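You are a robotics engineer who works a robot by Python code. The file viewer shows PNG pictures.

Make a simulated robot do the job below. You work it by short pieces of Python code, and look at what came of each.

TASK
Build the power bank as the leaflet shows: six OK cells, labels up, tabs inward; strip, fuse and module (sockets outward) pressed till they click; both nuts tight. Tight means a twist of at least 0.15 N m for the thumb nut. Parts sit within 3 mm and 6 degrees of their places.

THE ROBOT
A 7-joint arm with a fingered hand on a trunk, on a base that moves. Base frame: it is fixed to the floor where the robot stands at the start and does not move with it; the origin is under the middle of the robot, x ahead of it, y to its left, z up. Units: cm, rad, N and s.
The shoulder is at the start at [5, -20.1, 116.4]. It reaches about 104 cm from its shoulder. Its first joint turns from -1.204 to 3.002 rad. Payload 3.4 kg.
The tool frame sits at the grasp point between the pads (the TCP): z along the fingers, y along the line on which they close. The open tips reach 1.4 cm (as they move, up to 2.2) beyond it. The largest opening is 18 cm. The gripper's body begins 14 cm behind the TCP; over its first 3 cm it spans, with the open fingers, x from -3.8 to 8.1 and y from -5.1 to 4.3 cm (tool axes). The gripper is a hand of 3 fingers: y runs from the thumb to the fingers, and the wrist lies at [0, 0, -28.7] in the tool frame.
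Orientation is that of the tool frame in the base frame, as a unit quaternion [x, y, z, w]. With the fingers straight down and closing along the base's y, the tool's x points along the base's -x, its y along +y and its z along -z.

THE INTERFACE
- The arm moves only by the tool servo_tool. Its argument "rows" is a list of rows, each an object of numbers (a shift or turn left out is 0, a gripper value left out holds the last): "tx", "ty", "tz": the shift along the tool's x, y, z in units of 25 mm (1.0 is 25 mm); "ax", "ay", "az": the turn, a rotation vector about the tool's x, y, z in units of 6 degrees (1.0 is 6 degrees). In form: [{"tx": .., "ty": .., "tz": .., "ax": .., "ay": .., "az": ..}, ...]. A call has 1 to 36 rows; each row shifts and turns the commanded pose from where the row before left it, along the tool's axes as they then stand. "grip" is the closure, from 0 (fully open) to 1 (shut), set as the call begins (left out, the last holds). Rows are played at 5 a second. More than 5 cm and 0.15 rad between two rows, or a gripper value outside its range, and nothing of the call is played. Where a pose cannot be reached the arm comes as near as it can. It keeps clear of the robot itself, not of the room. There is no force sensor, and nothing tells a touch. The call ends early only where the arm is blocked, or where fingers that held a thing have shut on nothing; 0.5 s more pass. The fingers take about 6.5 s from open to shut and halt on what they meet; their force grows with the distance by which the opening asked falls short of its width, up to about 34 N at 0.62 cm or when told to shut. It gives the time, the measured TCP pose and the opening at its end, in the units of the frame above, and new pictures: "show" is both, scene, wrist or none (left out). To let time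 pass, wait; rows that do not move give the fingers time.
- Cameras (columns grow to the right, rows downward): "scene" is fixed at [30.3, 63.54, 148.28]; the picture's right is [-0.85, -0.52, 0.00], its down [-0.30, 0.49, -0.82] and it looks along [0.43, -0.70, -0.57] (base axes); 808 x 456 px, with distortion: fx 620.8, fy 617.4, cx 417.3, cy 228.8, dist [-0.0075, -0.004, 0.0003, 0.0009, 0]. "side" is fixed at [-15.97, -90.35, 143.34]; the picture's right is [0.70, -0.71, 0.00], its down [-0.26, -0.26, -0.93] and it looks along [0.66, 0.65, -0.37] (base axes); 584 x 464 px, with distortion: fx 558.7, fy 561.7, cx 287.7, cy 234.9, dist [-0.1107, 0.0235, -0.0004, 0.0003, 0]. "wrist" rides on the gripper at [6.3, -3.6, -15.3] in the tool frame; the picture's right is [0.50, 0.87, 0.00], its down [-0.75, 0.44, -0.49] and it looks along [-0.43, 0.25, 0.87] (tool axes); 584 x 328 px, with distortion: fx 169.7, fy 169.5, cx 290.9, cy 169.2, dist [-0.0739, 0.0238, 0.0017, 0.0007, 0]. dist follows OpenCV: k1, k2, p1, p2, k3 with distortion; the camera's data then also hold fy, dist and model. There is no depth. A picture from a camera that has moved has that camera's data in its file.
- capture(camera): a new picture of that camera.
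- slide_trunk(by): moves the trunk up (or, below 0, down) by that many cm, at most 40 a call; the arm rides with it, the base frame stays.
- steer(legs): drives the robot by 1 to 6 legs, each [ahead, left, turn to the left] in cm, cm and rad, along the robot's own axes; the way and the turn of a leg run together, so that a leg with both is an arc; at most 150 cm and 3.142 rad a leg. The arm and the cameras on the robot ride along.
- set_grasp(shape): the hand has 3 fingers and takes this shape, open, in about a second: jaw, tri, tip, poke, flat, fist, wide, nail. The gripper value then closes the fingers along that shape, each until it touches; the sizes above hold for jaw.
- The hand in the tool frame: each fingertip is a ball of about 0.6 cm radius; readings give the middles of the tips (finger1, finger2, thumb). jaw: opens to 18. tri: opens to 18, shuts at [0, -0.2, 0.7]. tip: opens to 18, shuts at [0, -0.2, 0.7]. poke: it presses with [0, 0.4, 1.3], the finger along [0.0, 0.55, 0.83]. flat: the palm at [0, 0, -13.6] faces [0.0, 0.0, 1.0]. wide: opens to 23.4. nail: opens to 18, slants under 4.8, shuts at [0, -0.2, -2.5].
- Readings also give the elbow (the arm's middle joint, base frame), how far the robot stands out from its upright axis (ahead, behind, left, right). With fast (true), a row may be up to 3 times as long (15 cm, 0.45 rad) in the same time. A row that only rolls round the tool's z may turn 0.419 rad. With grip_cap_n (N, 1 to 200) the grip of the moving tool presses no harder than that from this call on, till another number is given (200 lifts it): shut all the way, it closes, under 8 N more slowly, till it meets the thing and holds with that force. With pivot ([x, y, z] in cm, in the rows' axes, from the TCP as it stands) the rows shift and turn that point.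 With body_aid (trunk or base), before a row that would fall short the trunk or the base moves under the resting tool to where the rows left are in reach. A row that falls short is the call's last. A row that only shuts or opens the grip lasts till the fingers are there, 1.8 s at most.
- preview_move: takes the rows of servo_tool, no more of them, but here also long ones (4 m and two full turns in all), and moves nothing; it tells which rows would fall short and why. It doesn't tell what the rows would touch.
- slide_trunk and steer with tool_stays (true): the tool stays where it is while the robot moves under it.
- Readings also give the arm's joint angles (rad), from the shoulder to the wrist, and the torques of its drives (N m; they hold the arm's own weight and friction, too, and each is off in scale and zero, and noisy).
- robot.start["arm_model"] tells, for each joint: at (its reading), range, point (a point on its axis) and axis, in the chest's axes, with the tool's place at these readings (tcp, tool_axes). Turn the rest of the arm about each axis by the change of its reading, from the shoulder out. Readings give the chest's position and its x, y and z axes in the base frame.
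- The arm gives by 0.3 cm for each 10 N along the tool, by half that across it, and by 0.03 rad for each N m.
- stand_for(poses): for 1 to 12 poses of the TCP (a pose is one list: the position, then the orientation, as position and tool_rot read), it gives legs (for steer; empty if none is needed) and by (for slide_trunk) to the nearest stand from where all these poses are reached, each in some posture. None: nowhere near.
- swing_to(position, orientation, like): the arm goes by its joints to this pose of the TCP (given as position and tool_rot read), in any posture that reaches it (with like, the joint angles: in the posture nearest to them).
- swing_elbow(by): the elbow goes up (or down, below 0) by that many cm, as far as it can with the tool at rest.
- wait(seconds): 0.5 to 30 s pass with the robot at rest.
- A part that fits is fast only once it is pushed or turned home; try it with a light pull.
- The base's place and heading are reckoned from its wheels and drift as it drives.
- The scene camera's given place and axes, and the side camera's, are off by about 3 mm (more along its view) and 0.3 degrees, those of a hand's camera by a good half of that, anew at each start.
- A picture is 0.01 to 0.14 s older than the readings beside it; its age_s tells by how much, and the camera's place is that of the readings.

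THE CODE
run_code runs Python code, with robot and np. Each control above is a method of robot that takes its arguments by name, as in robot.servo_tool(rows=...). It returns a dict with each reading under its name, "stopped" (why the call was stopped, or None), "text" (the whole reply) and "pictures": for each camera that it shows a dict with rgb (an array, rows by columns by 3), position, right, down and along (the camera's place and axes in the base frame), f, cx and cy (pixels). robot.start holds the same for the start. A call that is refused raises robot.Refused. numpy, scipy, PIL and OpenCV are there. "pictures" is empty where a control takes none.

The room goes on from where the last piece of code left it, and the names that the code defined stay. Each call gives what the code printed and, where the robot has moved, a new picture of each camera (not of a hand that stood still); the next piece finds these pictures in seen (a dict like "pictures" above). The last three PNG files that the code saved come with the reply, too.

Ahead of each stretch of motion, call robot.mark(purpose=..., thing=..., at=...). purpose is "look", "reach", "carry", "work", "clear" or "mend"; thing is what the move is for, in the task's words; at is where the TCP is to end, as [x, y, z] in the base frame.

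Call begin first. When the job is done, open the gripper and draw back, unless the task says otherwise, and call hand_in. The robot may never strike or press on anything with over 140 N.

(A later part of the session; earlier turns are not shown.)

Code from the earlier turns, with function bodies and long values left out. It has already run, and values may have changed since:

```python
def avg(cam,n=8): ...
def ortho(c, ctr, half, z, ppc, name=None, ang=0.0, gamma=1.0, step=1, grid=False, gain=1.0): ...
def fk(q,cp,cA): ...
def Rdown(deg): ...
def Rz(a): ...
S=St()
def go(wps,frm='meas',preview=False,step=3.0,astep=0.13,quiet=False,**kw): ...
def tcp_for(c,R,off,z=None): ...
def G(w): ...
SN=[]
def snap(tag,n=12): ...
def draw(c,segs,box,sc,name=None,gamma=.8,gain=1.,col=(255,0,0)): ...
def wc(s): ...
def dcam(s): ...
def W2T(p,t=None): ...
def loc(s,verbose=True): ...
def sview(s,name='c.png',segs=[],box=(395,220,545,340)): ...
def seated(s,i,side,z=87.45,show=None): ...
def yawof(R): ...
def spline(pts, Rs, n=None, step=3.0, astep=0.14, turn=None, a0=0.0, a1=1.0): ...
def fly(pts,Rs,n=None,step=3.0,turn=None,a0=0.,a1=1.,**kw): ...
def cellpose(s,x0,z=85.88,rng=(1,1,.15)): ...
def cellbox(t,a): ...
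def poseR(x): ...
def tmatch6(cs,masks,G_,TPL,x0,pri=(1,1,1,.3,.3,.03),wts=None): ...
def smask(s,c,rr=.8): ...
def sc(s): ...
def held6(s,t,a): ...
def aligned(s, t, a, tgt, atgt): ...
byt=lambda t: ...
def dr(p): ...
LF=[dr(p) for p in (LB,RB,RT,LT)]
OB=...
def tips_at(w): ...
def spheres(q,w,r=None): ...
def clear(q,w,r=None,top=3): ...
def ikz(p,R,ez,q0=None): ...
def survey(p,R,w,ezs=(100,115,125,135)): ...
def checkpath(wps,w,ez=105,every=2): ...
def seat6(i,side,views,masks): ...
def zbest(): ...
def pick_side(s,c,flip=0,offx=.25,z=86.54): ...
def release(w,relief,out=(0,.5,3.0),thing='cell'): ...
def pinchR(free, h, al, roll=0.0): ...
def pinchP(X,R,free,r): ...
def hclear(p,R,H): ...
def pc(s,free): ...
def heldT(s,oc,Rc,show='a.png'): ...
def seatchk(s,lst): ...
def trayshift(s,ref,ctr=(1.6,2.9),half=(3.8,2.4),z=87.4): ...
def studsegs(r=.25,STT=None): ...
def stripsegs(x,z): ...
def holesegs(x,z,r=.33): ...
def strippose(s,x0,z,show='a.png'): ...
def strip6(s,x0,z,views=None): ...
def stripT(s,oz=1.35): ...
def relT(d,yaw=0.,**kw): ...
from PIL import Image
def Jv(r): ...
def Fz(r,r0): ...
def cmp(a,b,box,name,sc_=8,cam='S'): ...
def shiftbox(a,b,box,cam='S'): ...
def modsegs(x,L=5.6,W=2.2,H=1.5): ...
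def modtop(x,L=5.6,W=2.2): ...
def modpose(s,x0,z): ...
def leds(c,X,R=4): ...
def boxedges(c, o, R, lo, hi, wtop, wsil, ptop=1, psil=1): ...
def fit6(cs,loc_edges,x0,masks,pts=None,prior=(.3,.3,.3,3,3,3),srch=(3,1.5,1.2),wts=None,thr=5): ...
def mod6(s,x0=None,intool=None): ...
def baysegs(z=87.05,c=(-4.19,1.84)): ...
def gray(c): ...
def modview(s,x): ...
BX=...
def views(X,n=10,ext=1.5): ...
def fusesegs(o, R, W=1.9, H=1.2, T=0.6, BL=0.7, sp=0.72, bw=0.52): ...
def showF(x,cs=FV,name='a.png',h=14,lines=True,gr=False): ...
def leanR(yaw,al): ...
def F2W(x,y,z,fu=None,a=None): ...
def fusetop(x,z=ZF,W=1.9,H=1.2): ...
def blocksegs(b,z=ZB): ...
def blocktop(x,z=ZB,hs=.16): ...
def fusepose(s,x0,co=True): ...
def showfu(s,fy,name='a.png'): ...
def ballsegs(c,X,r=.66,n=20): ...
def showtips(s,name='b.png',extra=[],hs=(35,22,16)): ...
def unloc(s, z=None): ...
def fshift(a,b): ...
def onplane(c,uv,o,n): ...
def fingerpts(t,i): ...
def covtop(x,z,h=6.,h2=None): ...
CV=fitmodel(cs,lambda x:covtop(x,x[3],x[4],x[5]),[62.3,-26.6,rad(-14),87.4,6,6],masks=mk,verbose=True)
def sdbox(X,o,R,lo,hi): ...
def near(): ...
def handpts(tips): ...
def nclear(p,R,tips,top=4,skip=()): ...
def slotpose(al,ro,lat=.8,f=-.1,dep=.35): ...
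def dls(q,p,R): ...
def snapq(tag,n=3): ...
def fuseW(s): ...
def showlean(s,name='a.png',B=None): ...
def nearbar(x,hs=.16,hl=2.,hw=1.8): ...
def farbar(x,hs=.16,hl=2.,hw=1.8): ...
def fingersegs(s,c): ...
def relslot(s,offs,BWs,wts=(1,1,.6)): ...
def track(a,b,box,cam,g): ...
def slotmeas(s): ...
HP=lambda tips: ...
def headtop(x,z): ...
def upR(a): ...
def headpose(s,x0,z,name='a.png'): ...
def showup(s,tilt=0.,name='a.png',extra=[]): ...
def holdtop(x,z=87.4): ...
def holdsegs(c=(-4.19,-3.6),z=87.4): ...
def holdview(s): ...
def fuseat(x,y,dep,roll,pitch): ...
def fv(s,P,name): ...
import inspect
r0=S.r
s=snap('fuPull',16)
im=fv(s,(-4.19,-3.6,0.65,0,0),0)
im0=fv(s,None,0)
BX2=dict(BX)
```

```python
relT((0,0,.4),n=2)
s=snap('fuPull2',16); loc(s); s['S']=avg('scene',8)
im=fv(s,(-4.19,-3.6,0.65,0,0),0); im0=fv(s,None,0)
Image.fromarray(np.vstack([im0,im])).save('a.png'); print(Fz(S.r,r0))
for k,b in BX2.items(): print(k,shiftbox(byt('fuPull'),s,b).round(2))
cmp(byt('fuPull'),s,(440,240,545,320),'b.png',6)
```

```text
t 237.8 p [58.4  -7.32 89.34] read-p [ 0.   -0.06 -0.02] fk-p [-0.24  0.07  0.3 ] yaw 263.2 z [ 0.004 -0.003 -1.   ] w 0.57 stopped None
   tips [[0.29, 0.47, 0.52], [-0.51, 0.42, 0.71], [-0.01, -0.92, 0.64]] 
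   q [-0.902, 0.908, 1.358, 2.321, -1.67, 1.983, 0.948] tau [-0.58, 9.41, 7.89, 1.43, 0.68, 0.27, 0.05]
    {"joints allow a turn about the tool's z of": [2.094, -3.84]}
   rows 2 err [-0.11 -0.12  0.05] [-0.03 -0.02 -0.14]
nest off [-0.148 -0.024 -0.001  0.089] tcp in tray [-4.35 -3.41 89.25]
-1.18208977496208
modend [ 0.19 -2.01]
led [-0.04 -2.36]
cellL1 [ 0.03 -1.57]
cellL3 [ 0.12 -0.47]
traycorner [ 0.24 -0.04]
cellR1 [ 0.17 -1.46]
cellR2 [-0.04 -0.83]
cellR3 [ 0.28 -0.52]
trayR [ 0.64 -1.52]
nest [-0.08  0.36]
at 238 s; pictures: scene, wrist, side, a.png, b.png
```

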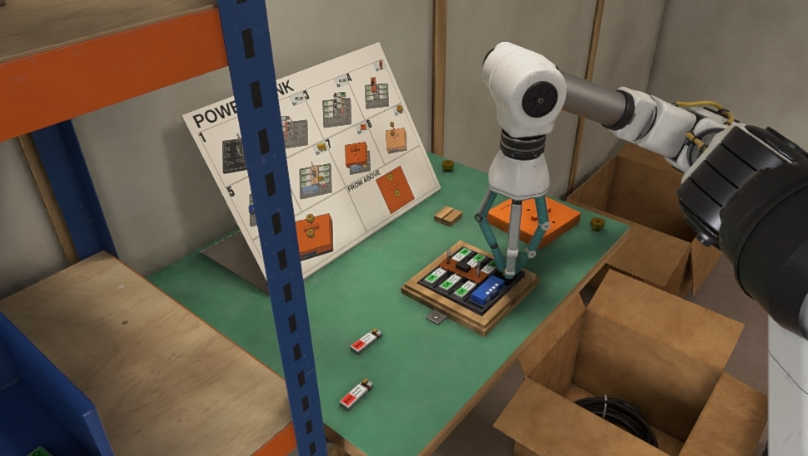

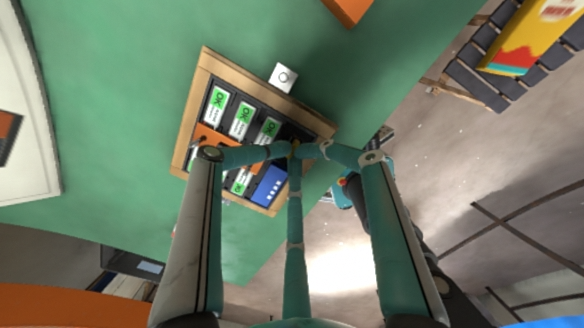

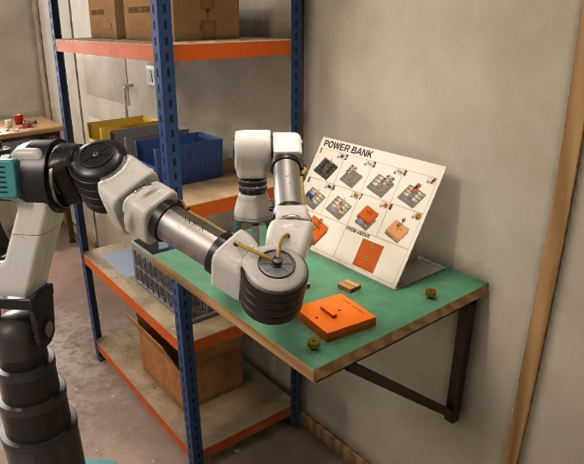

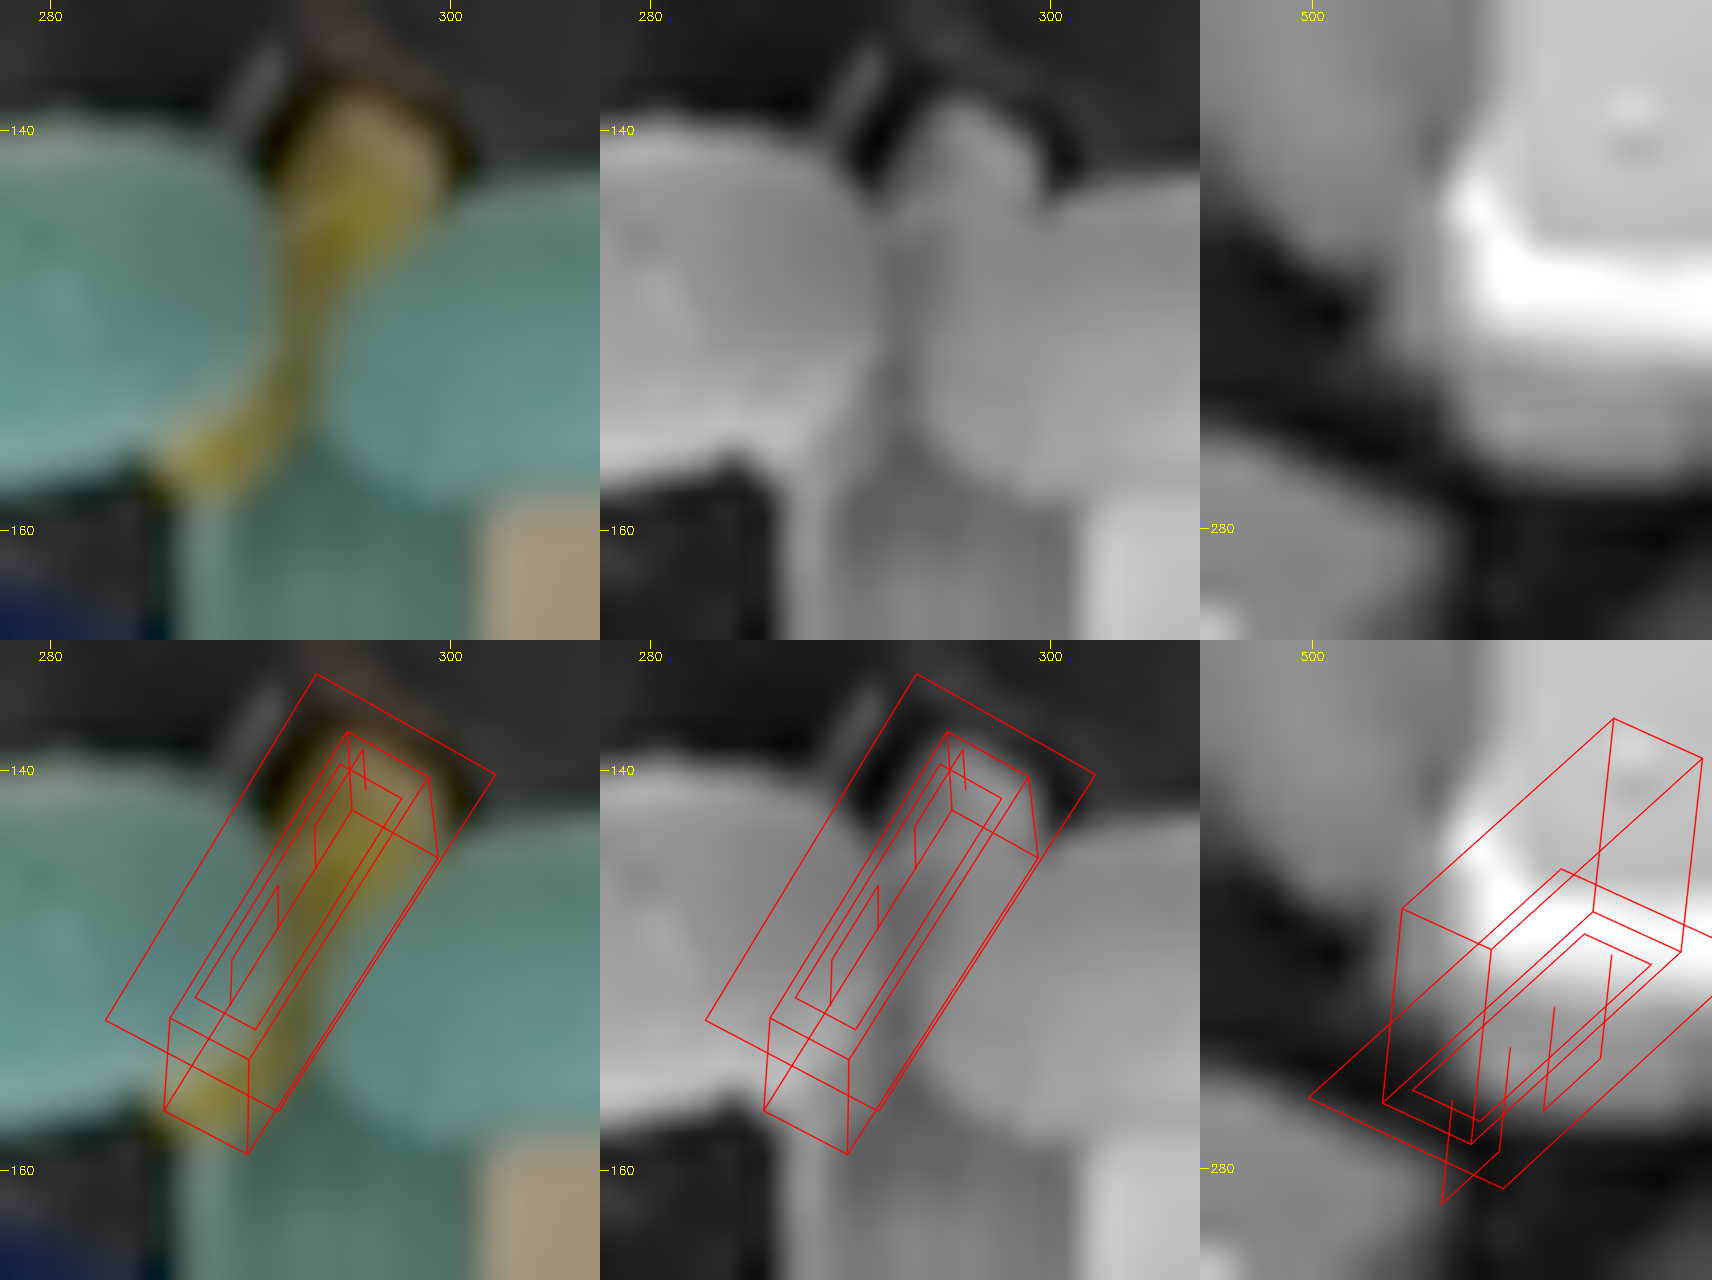

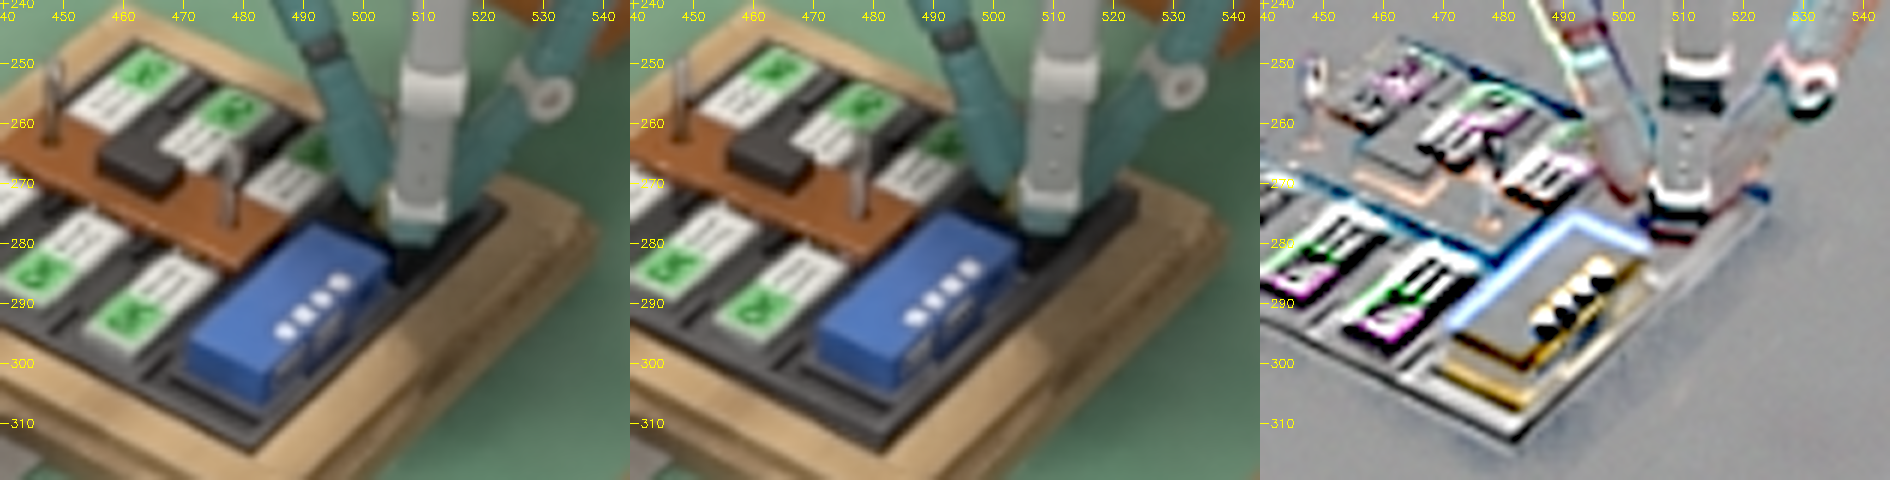

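```python
robot.mark(purpose='work',thing='fuse',at=[float(v) for v in S.p+[0,0,-.5]])
relT((0,0,-.62),n=3)
s=snap('fuDown',12); loc(s); s['S']=avg('scene',8); s['D']=avg('side',12)
print(Fz(S.r,r0))
for k,b in BX2.items(): print(k,shiftbox(byt('fuPull'),s,b).round(2),shiftbox(byt('fuGrip4'),s,b).round(2))
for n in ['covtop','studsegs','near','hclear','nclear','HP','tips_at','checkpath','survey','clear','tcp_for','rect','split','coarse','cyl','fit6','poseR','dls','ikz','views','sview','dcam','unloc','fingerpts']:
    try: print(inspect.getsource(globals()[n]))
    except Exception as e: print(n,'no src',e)
print(CV,OB,LF)
```

```text
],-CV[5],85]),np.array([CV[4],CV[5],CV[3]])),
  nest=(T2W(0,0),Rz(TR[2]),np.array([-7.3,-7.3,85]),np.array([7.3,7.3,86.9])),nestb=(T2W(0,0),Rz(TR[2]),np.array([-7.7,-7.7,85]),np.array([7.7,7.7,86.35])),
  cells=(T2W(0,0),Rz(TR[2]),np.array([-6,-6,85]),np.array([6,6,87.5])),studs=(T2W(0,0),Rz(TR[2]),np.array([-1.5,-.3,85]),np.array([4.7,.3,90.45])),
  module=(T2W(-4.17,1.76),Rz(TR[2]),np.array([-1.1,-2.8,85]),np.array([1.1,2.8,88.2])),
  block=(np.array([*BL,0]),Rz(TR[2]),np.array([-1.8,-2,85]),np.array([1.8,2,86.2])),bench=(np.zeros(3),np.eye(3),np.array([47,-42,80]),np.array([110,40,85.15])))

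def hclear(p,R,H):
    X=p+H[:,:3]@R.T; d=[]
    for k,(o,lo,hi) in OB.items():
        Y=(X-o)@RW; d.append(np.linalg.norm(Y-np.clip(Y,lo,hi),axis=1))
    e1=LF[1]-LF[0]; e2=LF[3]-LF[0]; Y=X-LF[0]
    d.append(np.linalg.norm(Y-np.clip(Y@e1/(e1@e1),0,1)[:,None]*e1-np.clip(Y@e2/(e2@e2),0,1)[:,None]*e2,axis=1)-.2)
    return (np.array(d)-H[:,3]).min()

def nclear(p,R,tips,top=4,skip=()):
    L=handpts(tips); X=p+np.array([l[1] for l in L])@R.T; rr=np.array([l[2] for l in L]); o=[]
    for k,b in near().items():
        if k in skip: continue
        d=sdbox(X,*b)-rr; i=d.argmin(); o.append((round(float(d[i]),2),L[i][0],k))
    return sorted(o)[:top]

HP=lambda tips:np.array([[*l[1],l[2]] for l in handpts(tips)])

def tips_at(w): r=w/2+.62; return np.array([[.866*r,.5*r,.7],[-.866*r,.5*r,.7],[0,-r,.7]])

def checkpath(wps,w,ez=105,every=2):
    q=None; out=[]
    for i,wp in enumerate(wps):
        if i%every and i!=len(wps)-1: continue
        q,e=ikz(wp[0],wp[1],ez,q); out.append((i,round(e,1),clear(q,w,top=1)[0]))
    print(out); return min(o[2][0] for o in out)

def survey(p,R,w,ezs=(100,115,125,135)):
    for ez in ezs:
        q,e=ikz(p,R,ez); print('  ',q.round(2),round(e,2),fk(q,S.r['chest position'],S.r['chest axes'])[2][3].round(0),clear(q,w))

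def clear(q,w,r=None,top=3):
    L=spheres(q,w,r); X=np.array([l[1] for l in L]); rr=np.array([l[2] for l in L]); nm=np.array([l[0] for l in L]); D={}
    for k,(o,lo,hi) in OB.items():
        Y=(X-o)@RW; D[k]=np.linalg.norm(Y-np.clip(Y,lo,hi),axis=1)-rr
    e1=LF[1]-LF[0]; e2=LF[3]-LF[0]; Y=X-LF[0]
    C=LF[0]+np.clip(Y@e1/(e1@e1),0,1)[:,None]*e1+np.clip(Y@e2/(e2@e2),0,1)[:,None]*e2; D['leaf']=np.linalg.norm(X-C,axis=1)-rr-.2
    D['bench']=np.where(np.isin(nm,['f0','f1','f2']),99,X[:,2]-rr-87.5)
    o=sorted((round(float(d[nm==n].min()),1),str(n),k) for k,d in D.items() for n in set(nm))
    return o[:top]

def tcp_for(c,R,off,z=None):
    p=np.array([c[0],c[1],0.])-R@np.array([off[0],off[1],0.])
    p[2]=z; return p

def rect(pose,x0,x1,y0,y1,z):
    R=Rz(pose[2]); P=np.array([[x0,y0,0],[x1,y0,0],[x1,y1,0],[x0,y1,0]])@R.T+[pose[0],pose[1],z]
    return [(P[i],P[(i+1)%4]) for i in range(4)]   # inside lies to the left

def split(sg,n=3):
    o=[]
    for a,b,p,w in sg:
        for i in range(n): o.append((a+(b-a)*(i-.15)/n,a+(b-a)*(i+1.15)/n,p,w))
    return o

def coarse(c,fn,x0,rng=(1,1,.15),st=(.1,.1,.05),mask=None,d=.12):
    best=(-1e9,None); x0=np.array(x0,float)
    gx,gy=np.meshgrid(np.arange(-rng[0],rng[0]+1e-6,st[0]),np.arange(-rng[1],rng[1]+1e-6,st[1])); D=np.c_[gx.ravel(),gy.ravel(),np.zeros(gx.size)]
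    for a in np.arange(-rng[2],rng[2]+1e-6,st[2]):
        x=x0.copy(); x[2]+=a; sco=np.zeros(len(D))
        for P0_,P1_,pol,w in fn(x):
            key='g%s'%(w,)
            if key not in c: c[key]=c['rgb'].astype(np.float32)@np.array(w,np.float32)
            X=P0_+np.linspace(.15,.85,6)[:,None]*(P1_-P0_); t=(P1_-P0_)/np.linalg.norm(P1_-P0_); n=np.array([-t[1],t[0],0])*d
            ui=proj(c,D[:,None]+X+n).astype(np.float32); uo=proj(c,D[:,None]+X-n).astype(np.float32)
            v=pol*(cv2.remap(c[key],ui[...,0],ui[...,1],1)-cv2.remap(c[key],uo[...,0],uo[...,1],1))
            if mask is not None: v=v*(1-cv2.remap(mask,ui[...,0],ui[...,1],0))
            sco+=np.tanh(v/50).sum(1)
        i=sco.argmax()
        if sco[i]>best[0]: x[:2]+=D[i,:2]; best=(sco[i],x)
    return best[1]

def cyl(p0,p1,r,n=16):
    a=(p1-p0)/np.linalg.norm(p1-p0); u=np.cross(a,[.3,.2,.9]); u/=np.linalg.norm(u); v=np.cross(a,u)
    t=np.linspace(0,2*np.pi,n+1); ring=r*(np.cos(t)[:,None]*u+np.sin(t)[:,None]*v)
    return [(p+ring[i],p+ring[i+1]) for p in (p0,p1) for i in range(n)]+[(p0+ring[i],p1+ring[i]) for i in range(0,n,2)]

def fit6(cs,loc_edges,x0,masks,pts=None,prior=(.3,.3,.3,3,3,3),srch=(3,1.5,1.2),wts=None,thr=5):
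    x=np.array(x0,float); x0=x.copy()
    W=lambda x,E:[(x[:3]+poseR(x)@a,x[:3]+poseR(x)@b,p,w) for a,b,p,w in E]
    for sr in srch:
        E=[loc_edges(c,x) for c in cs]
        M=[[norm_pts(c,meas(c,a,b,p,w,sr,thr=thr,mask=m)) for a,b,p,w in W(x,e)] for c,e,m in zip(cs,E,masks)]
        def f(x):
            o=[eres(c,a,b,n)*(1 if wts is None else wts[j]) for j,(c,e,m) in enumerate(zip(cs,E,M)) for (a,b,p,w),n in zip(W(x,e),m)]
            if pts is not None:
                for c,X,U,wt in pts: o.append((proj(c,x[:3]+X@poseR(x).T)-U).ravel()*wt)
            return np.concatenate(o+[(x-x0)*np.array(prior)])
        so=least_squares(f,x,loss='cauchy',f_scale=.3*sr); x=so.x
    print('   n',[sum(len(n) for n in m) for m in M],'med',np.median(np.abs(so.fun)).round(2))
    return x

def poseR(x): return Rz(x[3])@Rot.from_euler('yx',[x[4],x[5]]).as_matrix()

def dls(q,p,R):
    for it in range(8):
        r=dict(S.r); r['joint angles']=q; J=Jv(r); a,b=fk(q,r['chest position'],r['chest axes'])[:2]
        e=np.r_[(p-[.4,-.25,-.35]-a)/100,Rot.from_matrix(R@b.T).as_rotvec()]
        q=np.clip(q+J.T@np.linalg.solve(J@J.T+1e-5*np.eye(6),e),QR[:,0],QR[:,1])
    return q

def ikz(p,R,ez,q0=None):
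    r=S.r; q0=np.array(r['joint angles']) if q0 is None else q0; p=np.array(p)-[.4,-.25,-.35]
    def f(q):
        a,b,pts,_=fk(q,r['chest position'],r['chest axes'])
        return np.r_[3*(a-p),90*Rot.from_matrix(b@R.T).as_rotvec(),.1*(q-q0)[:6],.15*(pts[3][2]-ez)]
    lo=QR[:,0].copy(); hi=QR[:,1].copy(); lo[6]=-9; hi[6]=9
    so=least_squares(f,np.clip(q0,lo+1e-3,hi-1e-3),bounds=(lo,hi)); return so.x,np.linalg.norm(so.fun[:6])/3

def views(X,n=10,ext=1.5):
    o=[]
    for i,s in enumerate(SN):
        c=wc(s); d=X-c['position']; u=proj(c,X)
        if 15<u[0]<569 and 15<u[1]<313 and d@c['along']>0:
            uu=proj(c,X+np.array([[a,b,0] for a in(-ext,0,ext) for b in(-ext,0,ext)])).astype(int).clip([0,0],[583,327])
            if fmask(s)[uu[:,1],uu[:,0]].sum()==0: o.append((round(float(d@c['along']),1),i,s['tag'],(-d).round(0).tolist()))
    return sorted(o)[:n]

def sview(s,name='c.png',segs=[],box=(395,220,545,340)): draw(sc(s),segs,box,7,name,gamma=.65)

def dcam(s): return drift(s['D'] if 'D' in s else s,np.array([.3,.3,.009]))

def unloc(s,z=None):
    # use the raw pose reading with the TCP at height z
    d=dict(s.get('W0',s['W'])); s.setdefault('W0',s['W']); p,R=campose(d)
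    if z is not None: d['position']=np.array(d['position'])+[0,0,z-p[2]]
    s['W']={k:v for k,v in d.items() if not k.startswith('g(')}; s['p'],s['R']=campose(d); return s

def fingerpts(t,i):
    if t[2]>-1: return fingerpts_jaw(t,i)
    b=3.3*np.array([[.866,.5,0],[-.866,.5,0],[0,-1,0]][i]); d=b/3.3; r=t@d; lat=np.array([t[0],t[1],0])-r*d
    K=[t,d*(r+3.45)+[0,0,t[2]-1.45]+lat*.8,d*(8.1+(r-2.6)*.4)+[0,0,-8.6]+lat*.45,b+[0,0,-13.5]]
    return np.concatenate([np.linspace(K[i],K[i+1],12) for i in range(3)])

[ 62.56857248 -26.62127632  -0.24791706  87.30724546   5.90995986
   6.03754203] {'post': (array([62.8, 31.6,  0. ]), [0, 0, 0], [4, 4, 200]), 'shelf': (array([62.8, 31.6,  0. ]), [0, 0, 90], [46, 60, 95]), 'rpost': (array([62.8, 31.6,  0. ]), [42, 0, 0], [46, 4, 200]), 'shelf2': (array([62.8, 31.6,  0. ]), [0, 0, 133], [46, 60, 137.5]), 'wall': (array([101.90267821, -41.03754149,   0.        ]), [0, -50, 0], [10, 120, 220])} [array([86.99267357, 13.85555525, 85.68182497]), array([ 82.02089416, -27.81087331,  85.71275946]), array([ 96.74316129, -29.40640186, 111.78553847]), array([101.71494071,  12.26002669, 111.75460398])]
at 239 s; pictures: scene, wrist, side
```

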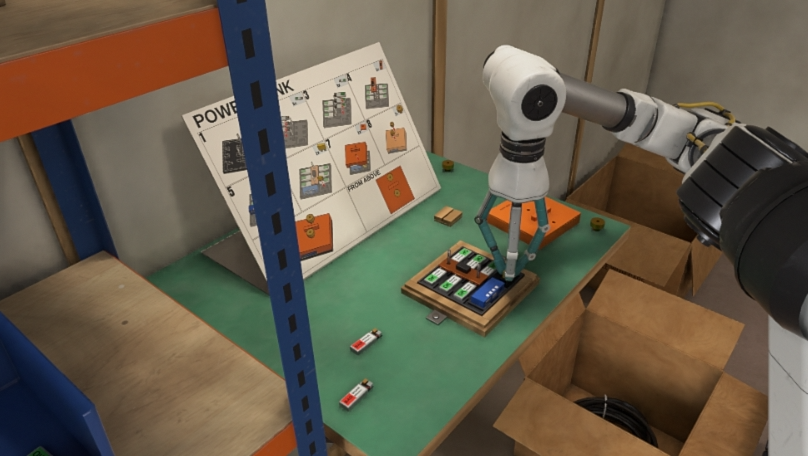

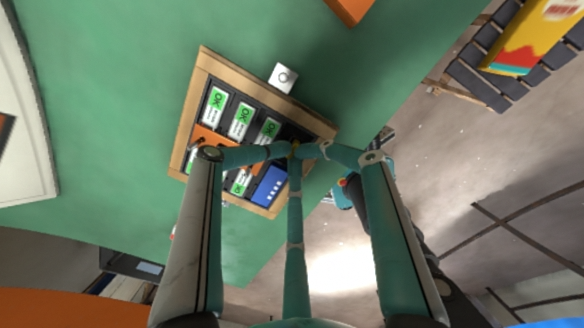

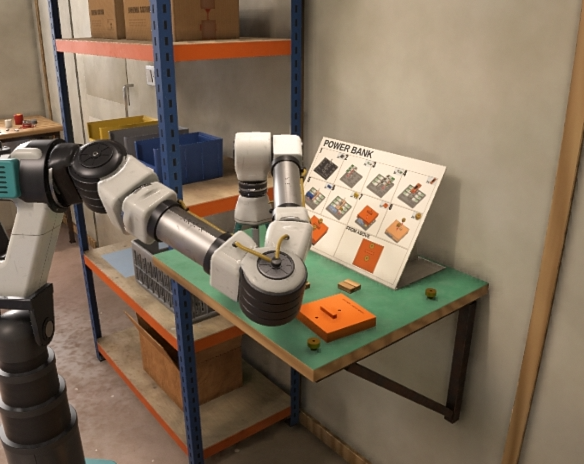

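```python
print(S.p,W2T(s['p']),Fz(S.r,r0))
for k,b in BX2.items(): print(k,shiftbox(byt('fuPull'),s,b).round(2),shiftbox(byt('fuGrip4'),s,b).round(2))
X=np.array([60.6,-26.2,87.5]); V=views(X,12,3); print(V)
ims=[ortho(wc(SN[v[1]]),CV[:2],8,87.31,36,ang=CV[2],gamma=.8) for v in V[:4]]
ims+=[ortho(dcam(s),CV[:2],8,87.31,36,ang=CV[2],gamma=.8),ortho(sc(SN[0]),CV[:2],8,87.31,36,ang=CV[2],gamma=.8)]
Image.fromarray(np.vstack([np.hstack(ims[:3]),np.hstack(ims[3:])])).save('a.png')
draw(dcam(s),[],(290,280,390,360),12,'b.png')
draw(sc(s),[],(280,100,450,270),8,'c.png')
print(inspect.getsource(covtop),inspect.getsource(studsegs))
```

```text
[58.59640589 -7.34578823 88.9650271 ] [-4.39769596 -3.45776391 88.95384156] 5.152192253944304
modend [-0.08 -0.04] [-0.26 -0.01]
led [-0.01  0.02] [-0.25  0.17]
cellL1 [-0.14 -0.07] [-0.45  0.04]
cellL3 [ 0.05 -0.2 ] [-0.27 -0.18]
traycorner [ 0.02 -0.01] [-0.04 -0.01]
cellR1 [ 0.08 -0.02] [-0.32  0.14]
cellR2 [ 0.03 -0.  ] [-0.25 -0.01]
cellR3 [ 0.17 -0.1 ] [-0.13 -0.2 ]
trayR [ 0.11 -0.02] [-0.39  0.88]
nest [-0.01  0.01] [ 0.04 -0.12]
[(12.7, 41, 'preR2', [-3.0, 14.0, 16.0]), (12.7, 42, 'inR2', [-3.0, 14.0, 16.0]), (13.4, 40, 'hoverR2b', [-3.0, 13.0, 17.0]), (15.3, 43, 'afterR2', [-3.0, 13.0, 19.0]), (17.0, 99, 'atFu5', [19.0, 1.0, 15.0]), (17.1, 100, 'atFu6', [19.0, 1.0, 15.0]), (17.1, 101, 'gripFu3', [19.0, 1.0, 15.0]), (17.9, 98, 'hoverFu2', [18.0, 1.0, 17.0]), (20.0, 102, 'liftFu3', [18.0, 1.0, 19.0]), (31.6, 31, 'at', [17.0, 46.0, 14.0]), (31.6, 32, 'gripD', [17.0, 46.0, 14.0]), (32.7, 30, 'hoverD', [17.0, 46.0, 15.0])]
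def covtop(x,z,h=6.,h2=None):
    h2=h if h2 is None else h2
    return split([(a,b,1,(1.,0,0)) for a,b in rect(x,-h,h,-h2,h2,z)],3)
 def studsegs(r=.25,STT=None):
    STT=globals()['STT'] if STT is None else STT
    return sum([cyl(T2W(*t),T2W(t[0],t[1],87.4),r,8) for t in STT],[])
at 239 s; pictures: a.png, b.png, c.png
```

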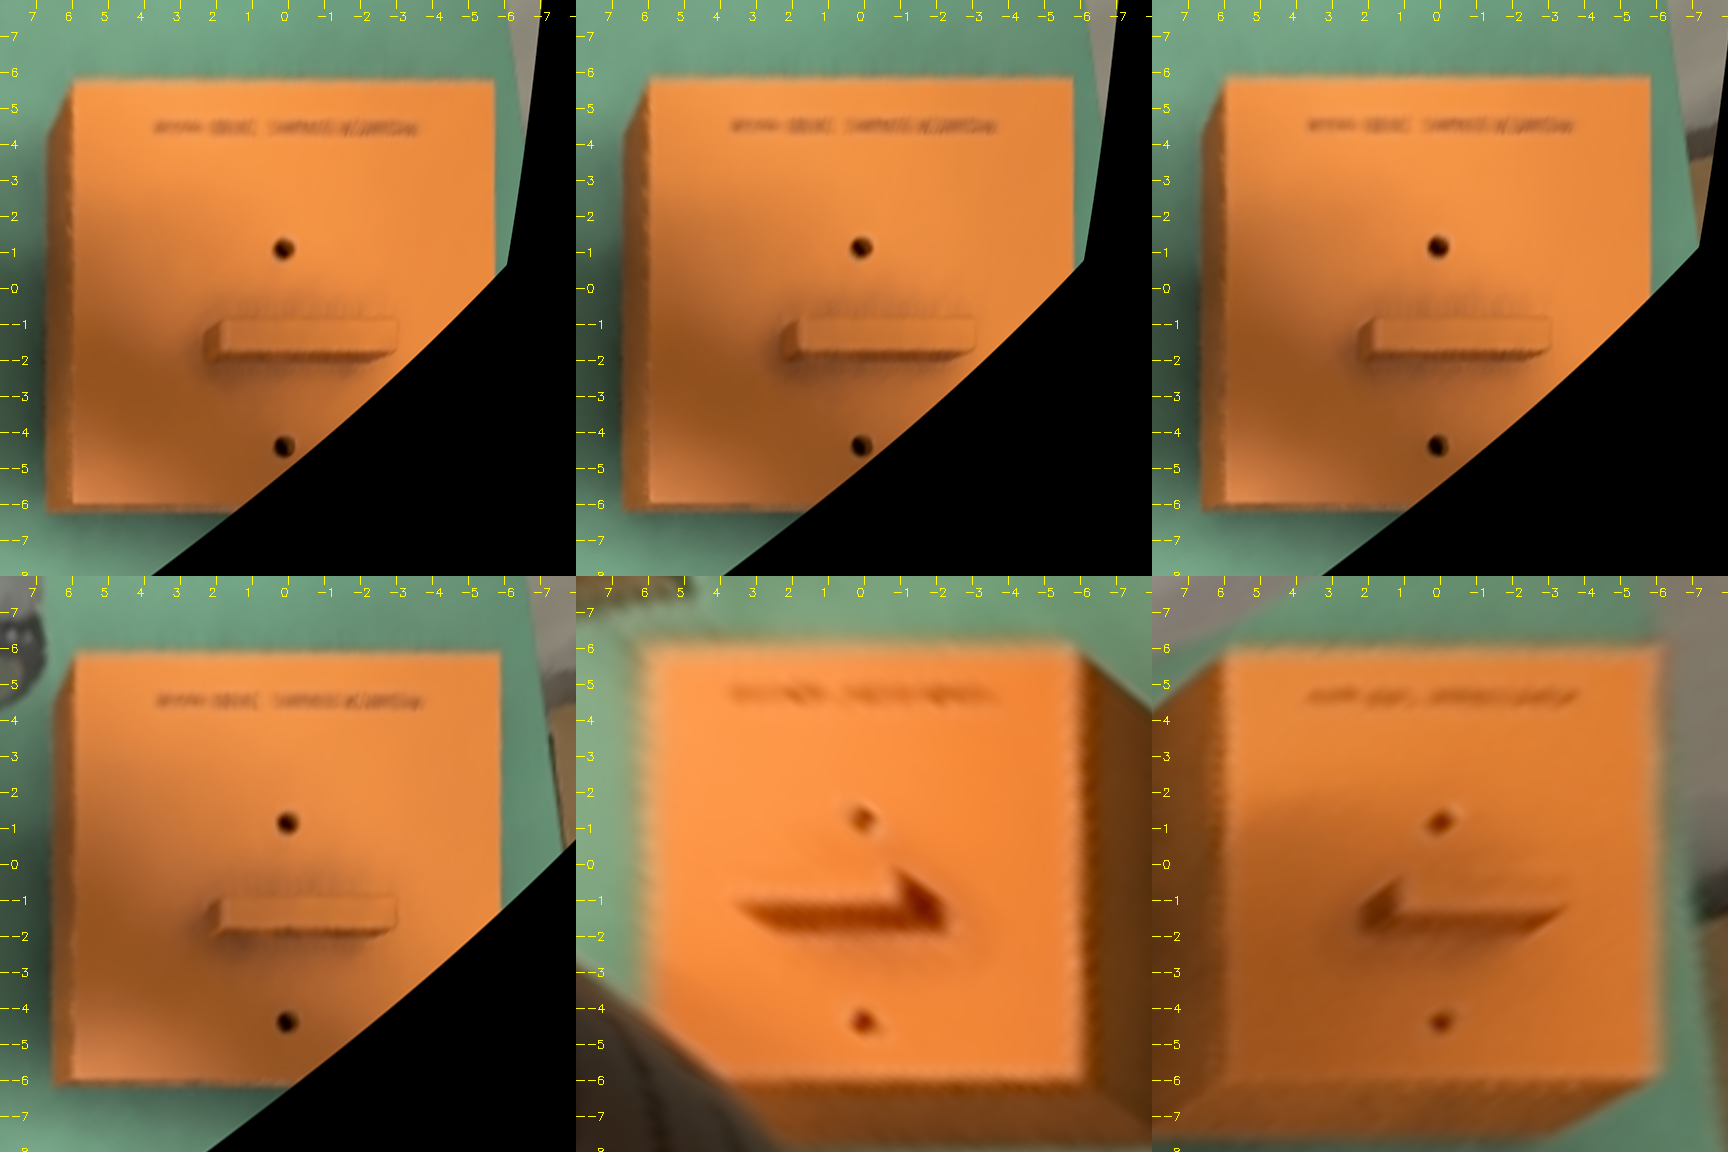

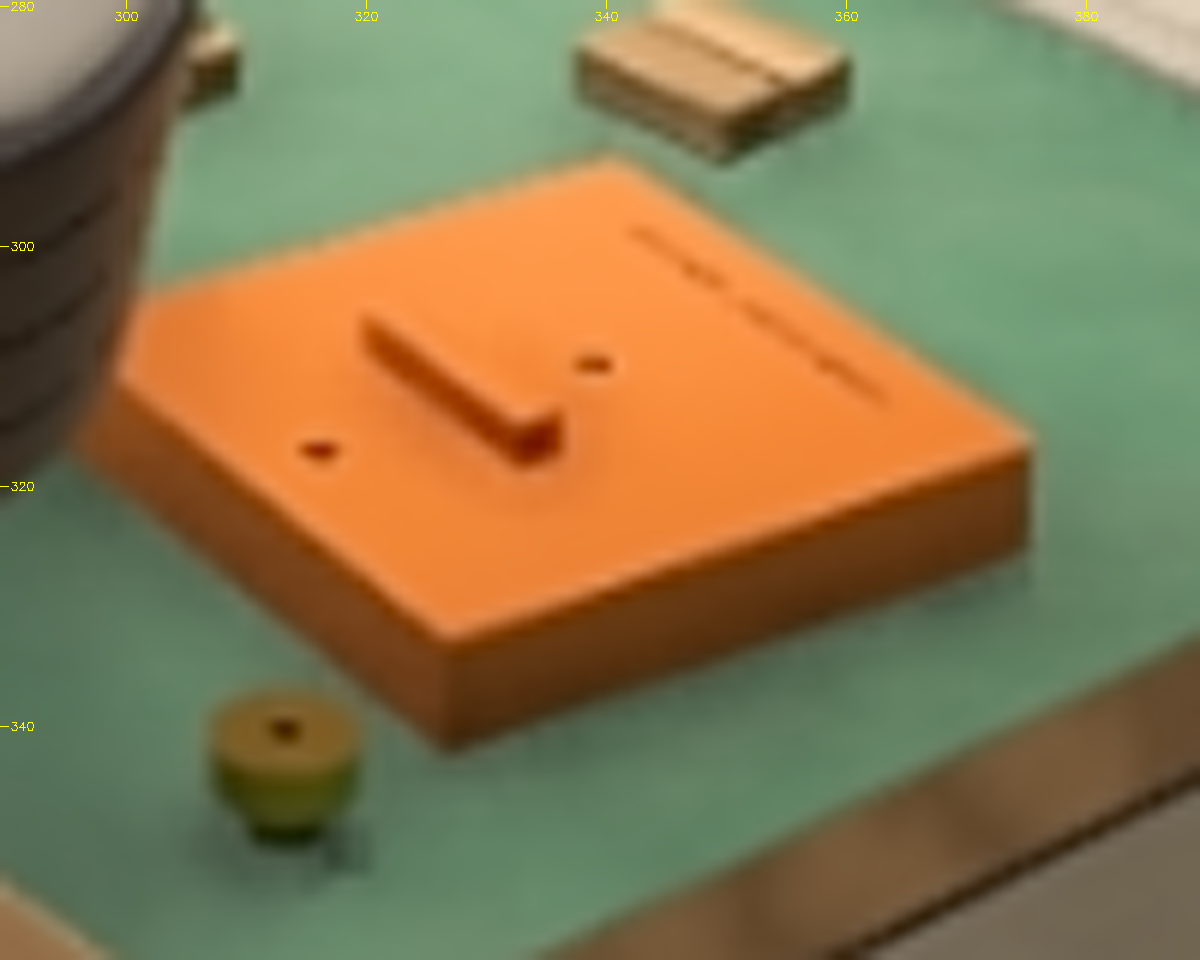

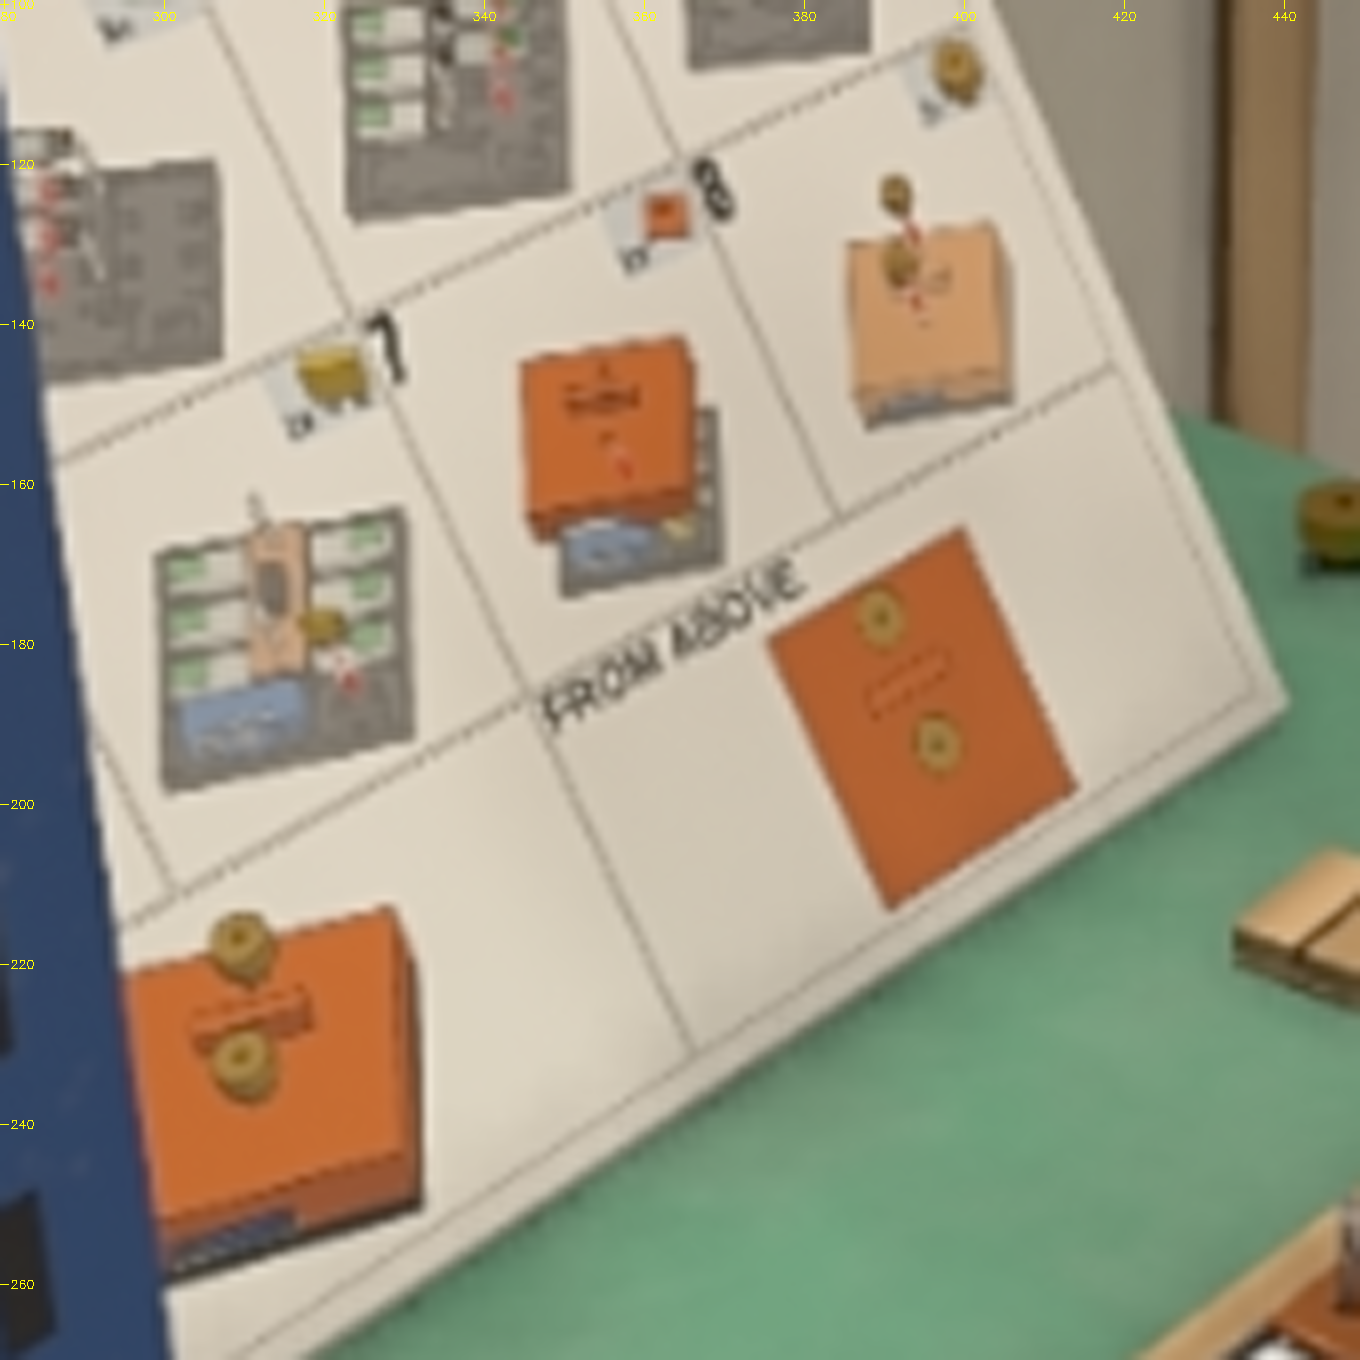

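```python
def C2W(x,y,z,cv=None):
    cv=CV if cv is None else cv
    return np.array([cv[0],cv[1],z])+Rz(cv[2])@np.array([x,y,0.])
Rc=Rdown(np.degrees(CV[2])+270); hc=C2W(-1.6,0,87.3); pc=tcp_for(hc,Rc,(0,-.36),91.0); print(pc)
q=dls(np.array(S.r['joint angles']),pc,Rc); print(q.round(2),clear(q,3.2),fk(q,S.r['chest position'],S.r['chest axes'])[2][3].round(0))
p=S.p.copy()
robot.mark(purpose='clear',thing='fuse',at=[float(v) for v in p+[0,-.3,2.4]])
go([(p+[0,0,.15],None),(p+[0,0,.2],None),(p+[0,0,.2],None),(p+[0,0,.4],None),(p+[0,0,1.2],None),(p+[0,-.3,2.4],None)],grip=G(1.7))
s1=snapq('fuDone',6)
robot.mark(purpose='reach',thing='cover',at=[float(v) for v in [pc[0],pc[1],88.75]])
fly([S.p+[0,-3,2.],pc+[0,3,2.],pc],Rc,n=10,grip=G(3.2))
s=snap('hoverCov',12)
loc(s1); im=fv(s1,(-4.19,-3.6,0.65,0,0),0); Image.fromarray(np.vstack([fv(s1,None,0),im])).save('a.png')
ortho(wc(s),CV[:2],8,87.31,60,'b.png',ang=CV[2],gamma=.8,grid=True)
s['S']=avg('scene',12); sview(s,'c.png')
```

```text
[ 60.66849821 -26.14032126  91.        ]
[-1.06  0.69  1.65  1.95 -1.76  2.01  0.42] [(9.7, 'elbow', 'bench'), (12.2, 'upper', 'bench'), (16.7, 'fore', 'bench')] [ 29. -35. 106.]
t 240.5 p [58.4  -7.76 91.22] read-p [0.04 0.05 0.02] fk-p [-0.42  0.31  0.29] yaw 263.2 z [ 0.003 -0.003 -1.   ] w 1.78 stopped None
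   tips [[1.22, 0.76, 0.68], [-1.24, 0.64, 0.72], [0.0, -1.45, 0.73]] 
   q [-0.915, 0.925, 1.419, 2.311, -1.625, 2.014, 0.951] tau [-1.56, 9.16, 7.84, 0.66, 0.64, -0.04, 0.01]
    {"joints allow a turn about the tool's z of": [1.92, -3.84]}
   rows 6 err [-0.2  -0.12 -0.14] [-0.03 -0.01 -0.02]
t 243.7 p [ 60.62 -26.19  90.93] read-p [ 0.07 -0.02  0.04] fk-p [-0.4   0.2   0.46] yaw 255.8 z [-0.001  0.004 -1.   ] w 3.34 stopped None
   tips [[1.89, 1.14, 0.78], [-2.07, 1.05, 0.73], [0.06, -2.17, 0.68]] 
   q [-1.101, 0.684, 1.66, 1.953, -1.728, 1.972, 0.422] tau [-6.76, 7.22, 8.8, 2.42, 0.61, -0.19, 0.0]
    {"joints allow a turn about the tool's z of": [2.443, -3.316]}
   rows 10 err [-0.05 -0.05 -0.07] [0.23 0.08 0.03]
nest off [-0.077 -0.003  0.    -0.141] tcp in tray [-4.36 -3.88 91.36]
at 244 s; pictures: scene, wrist, side, a.png, b.png, c.png
```

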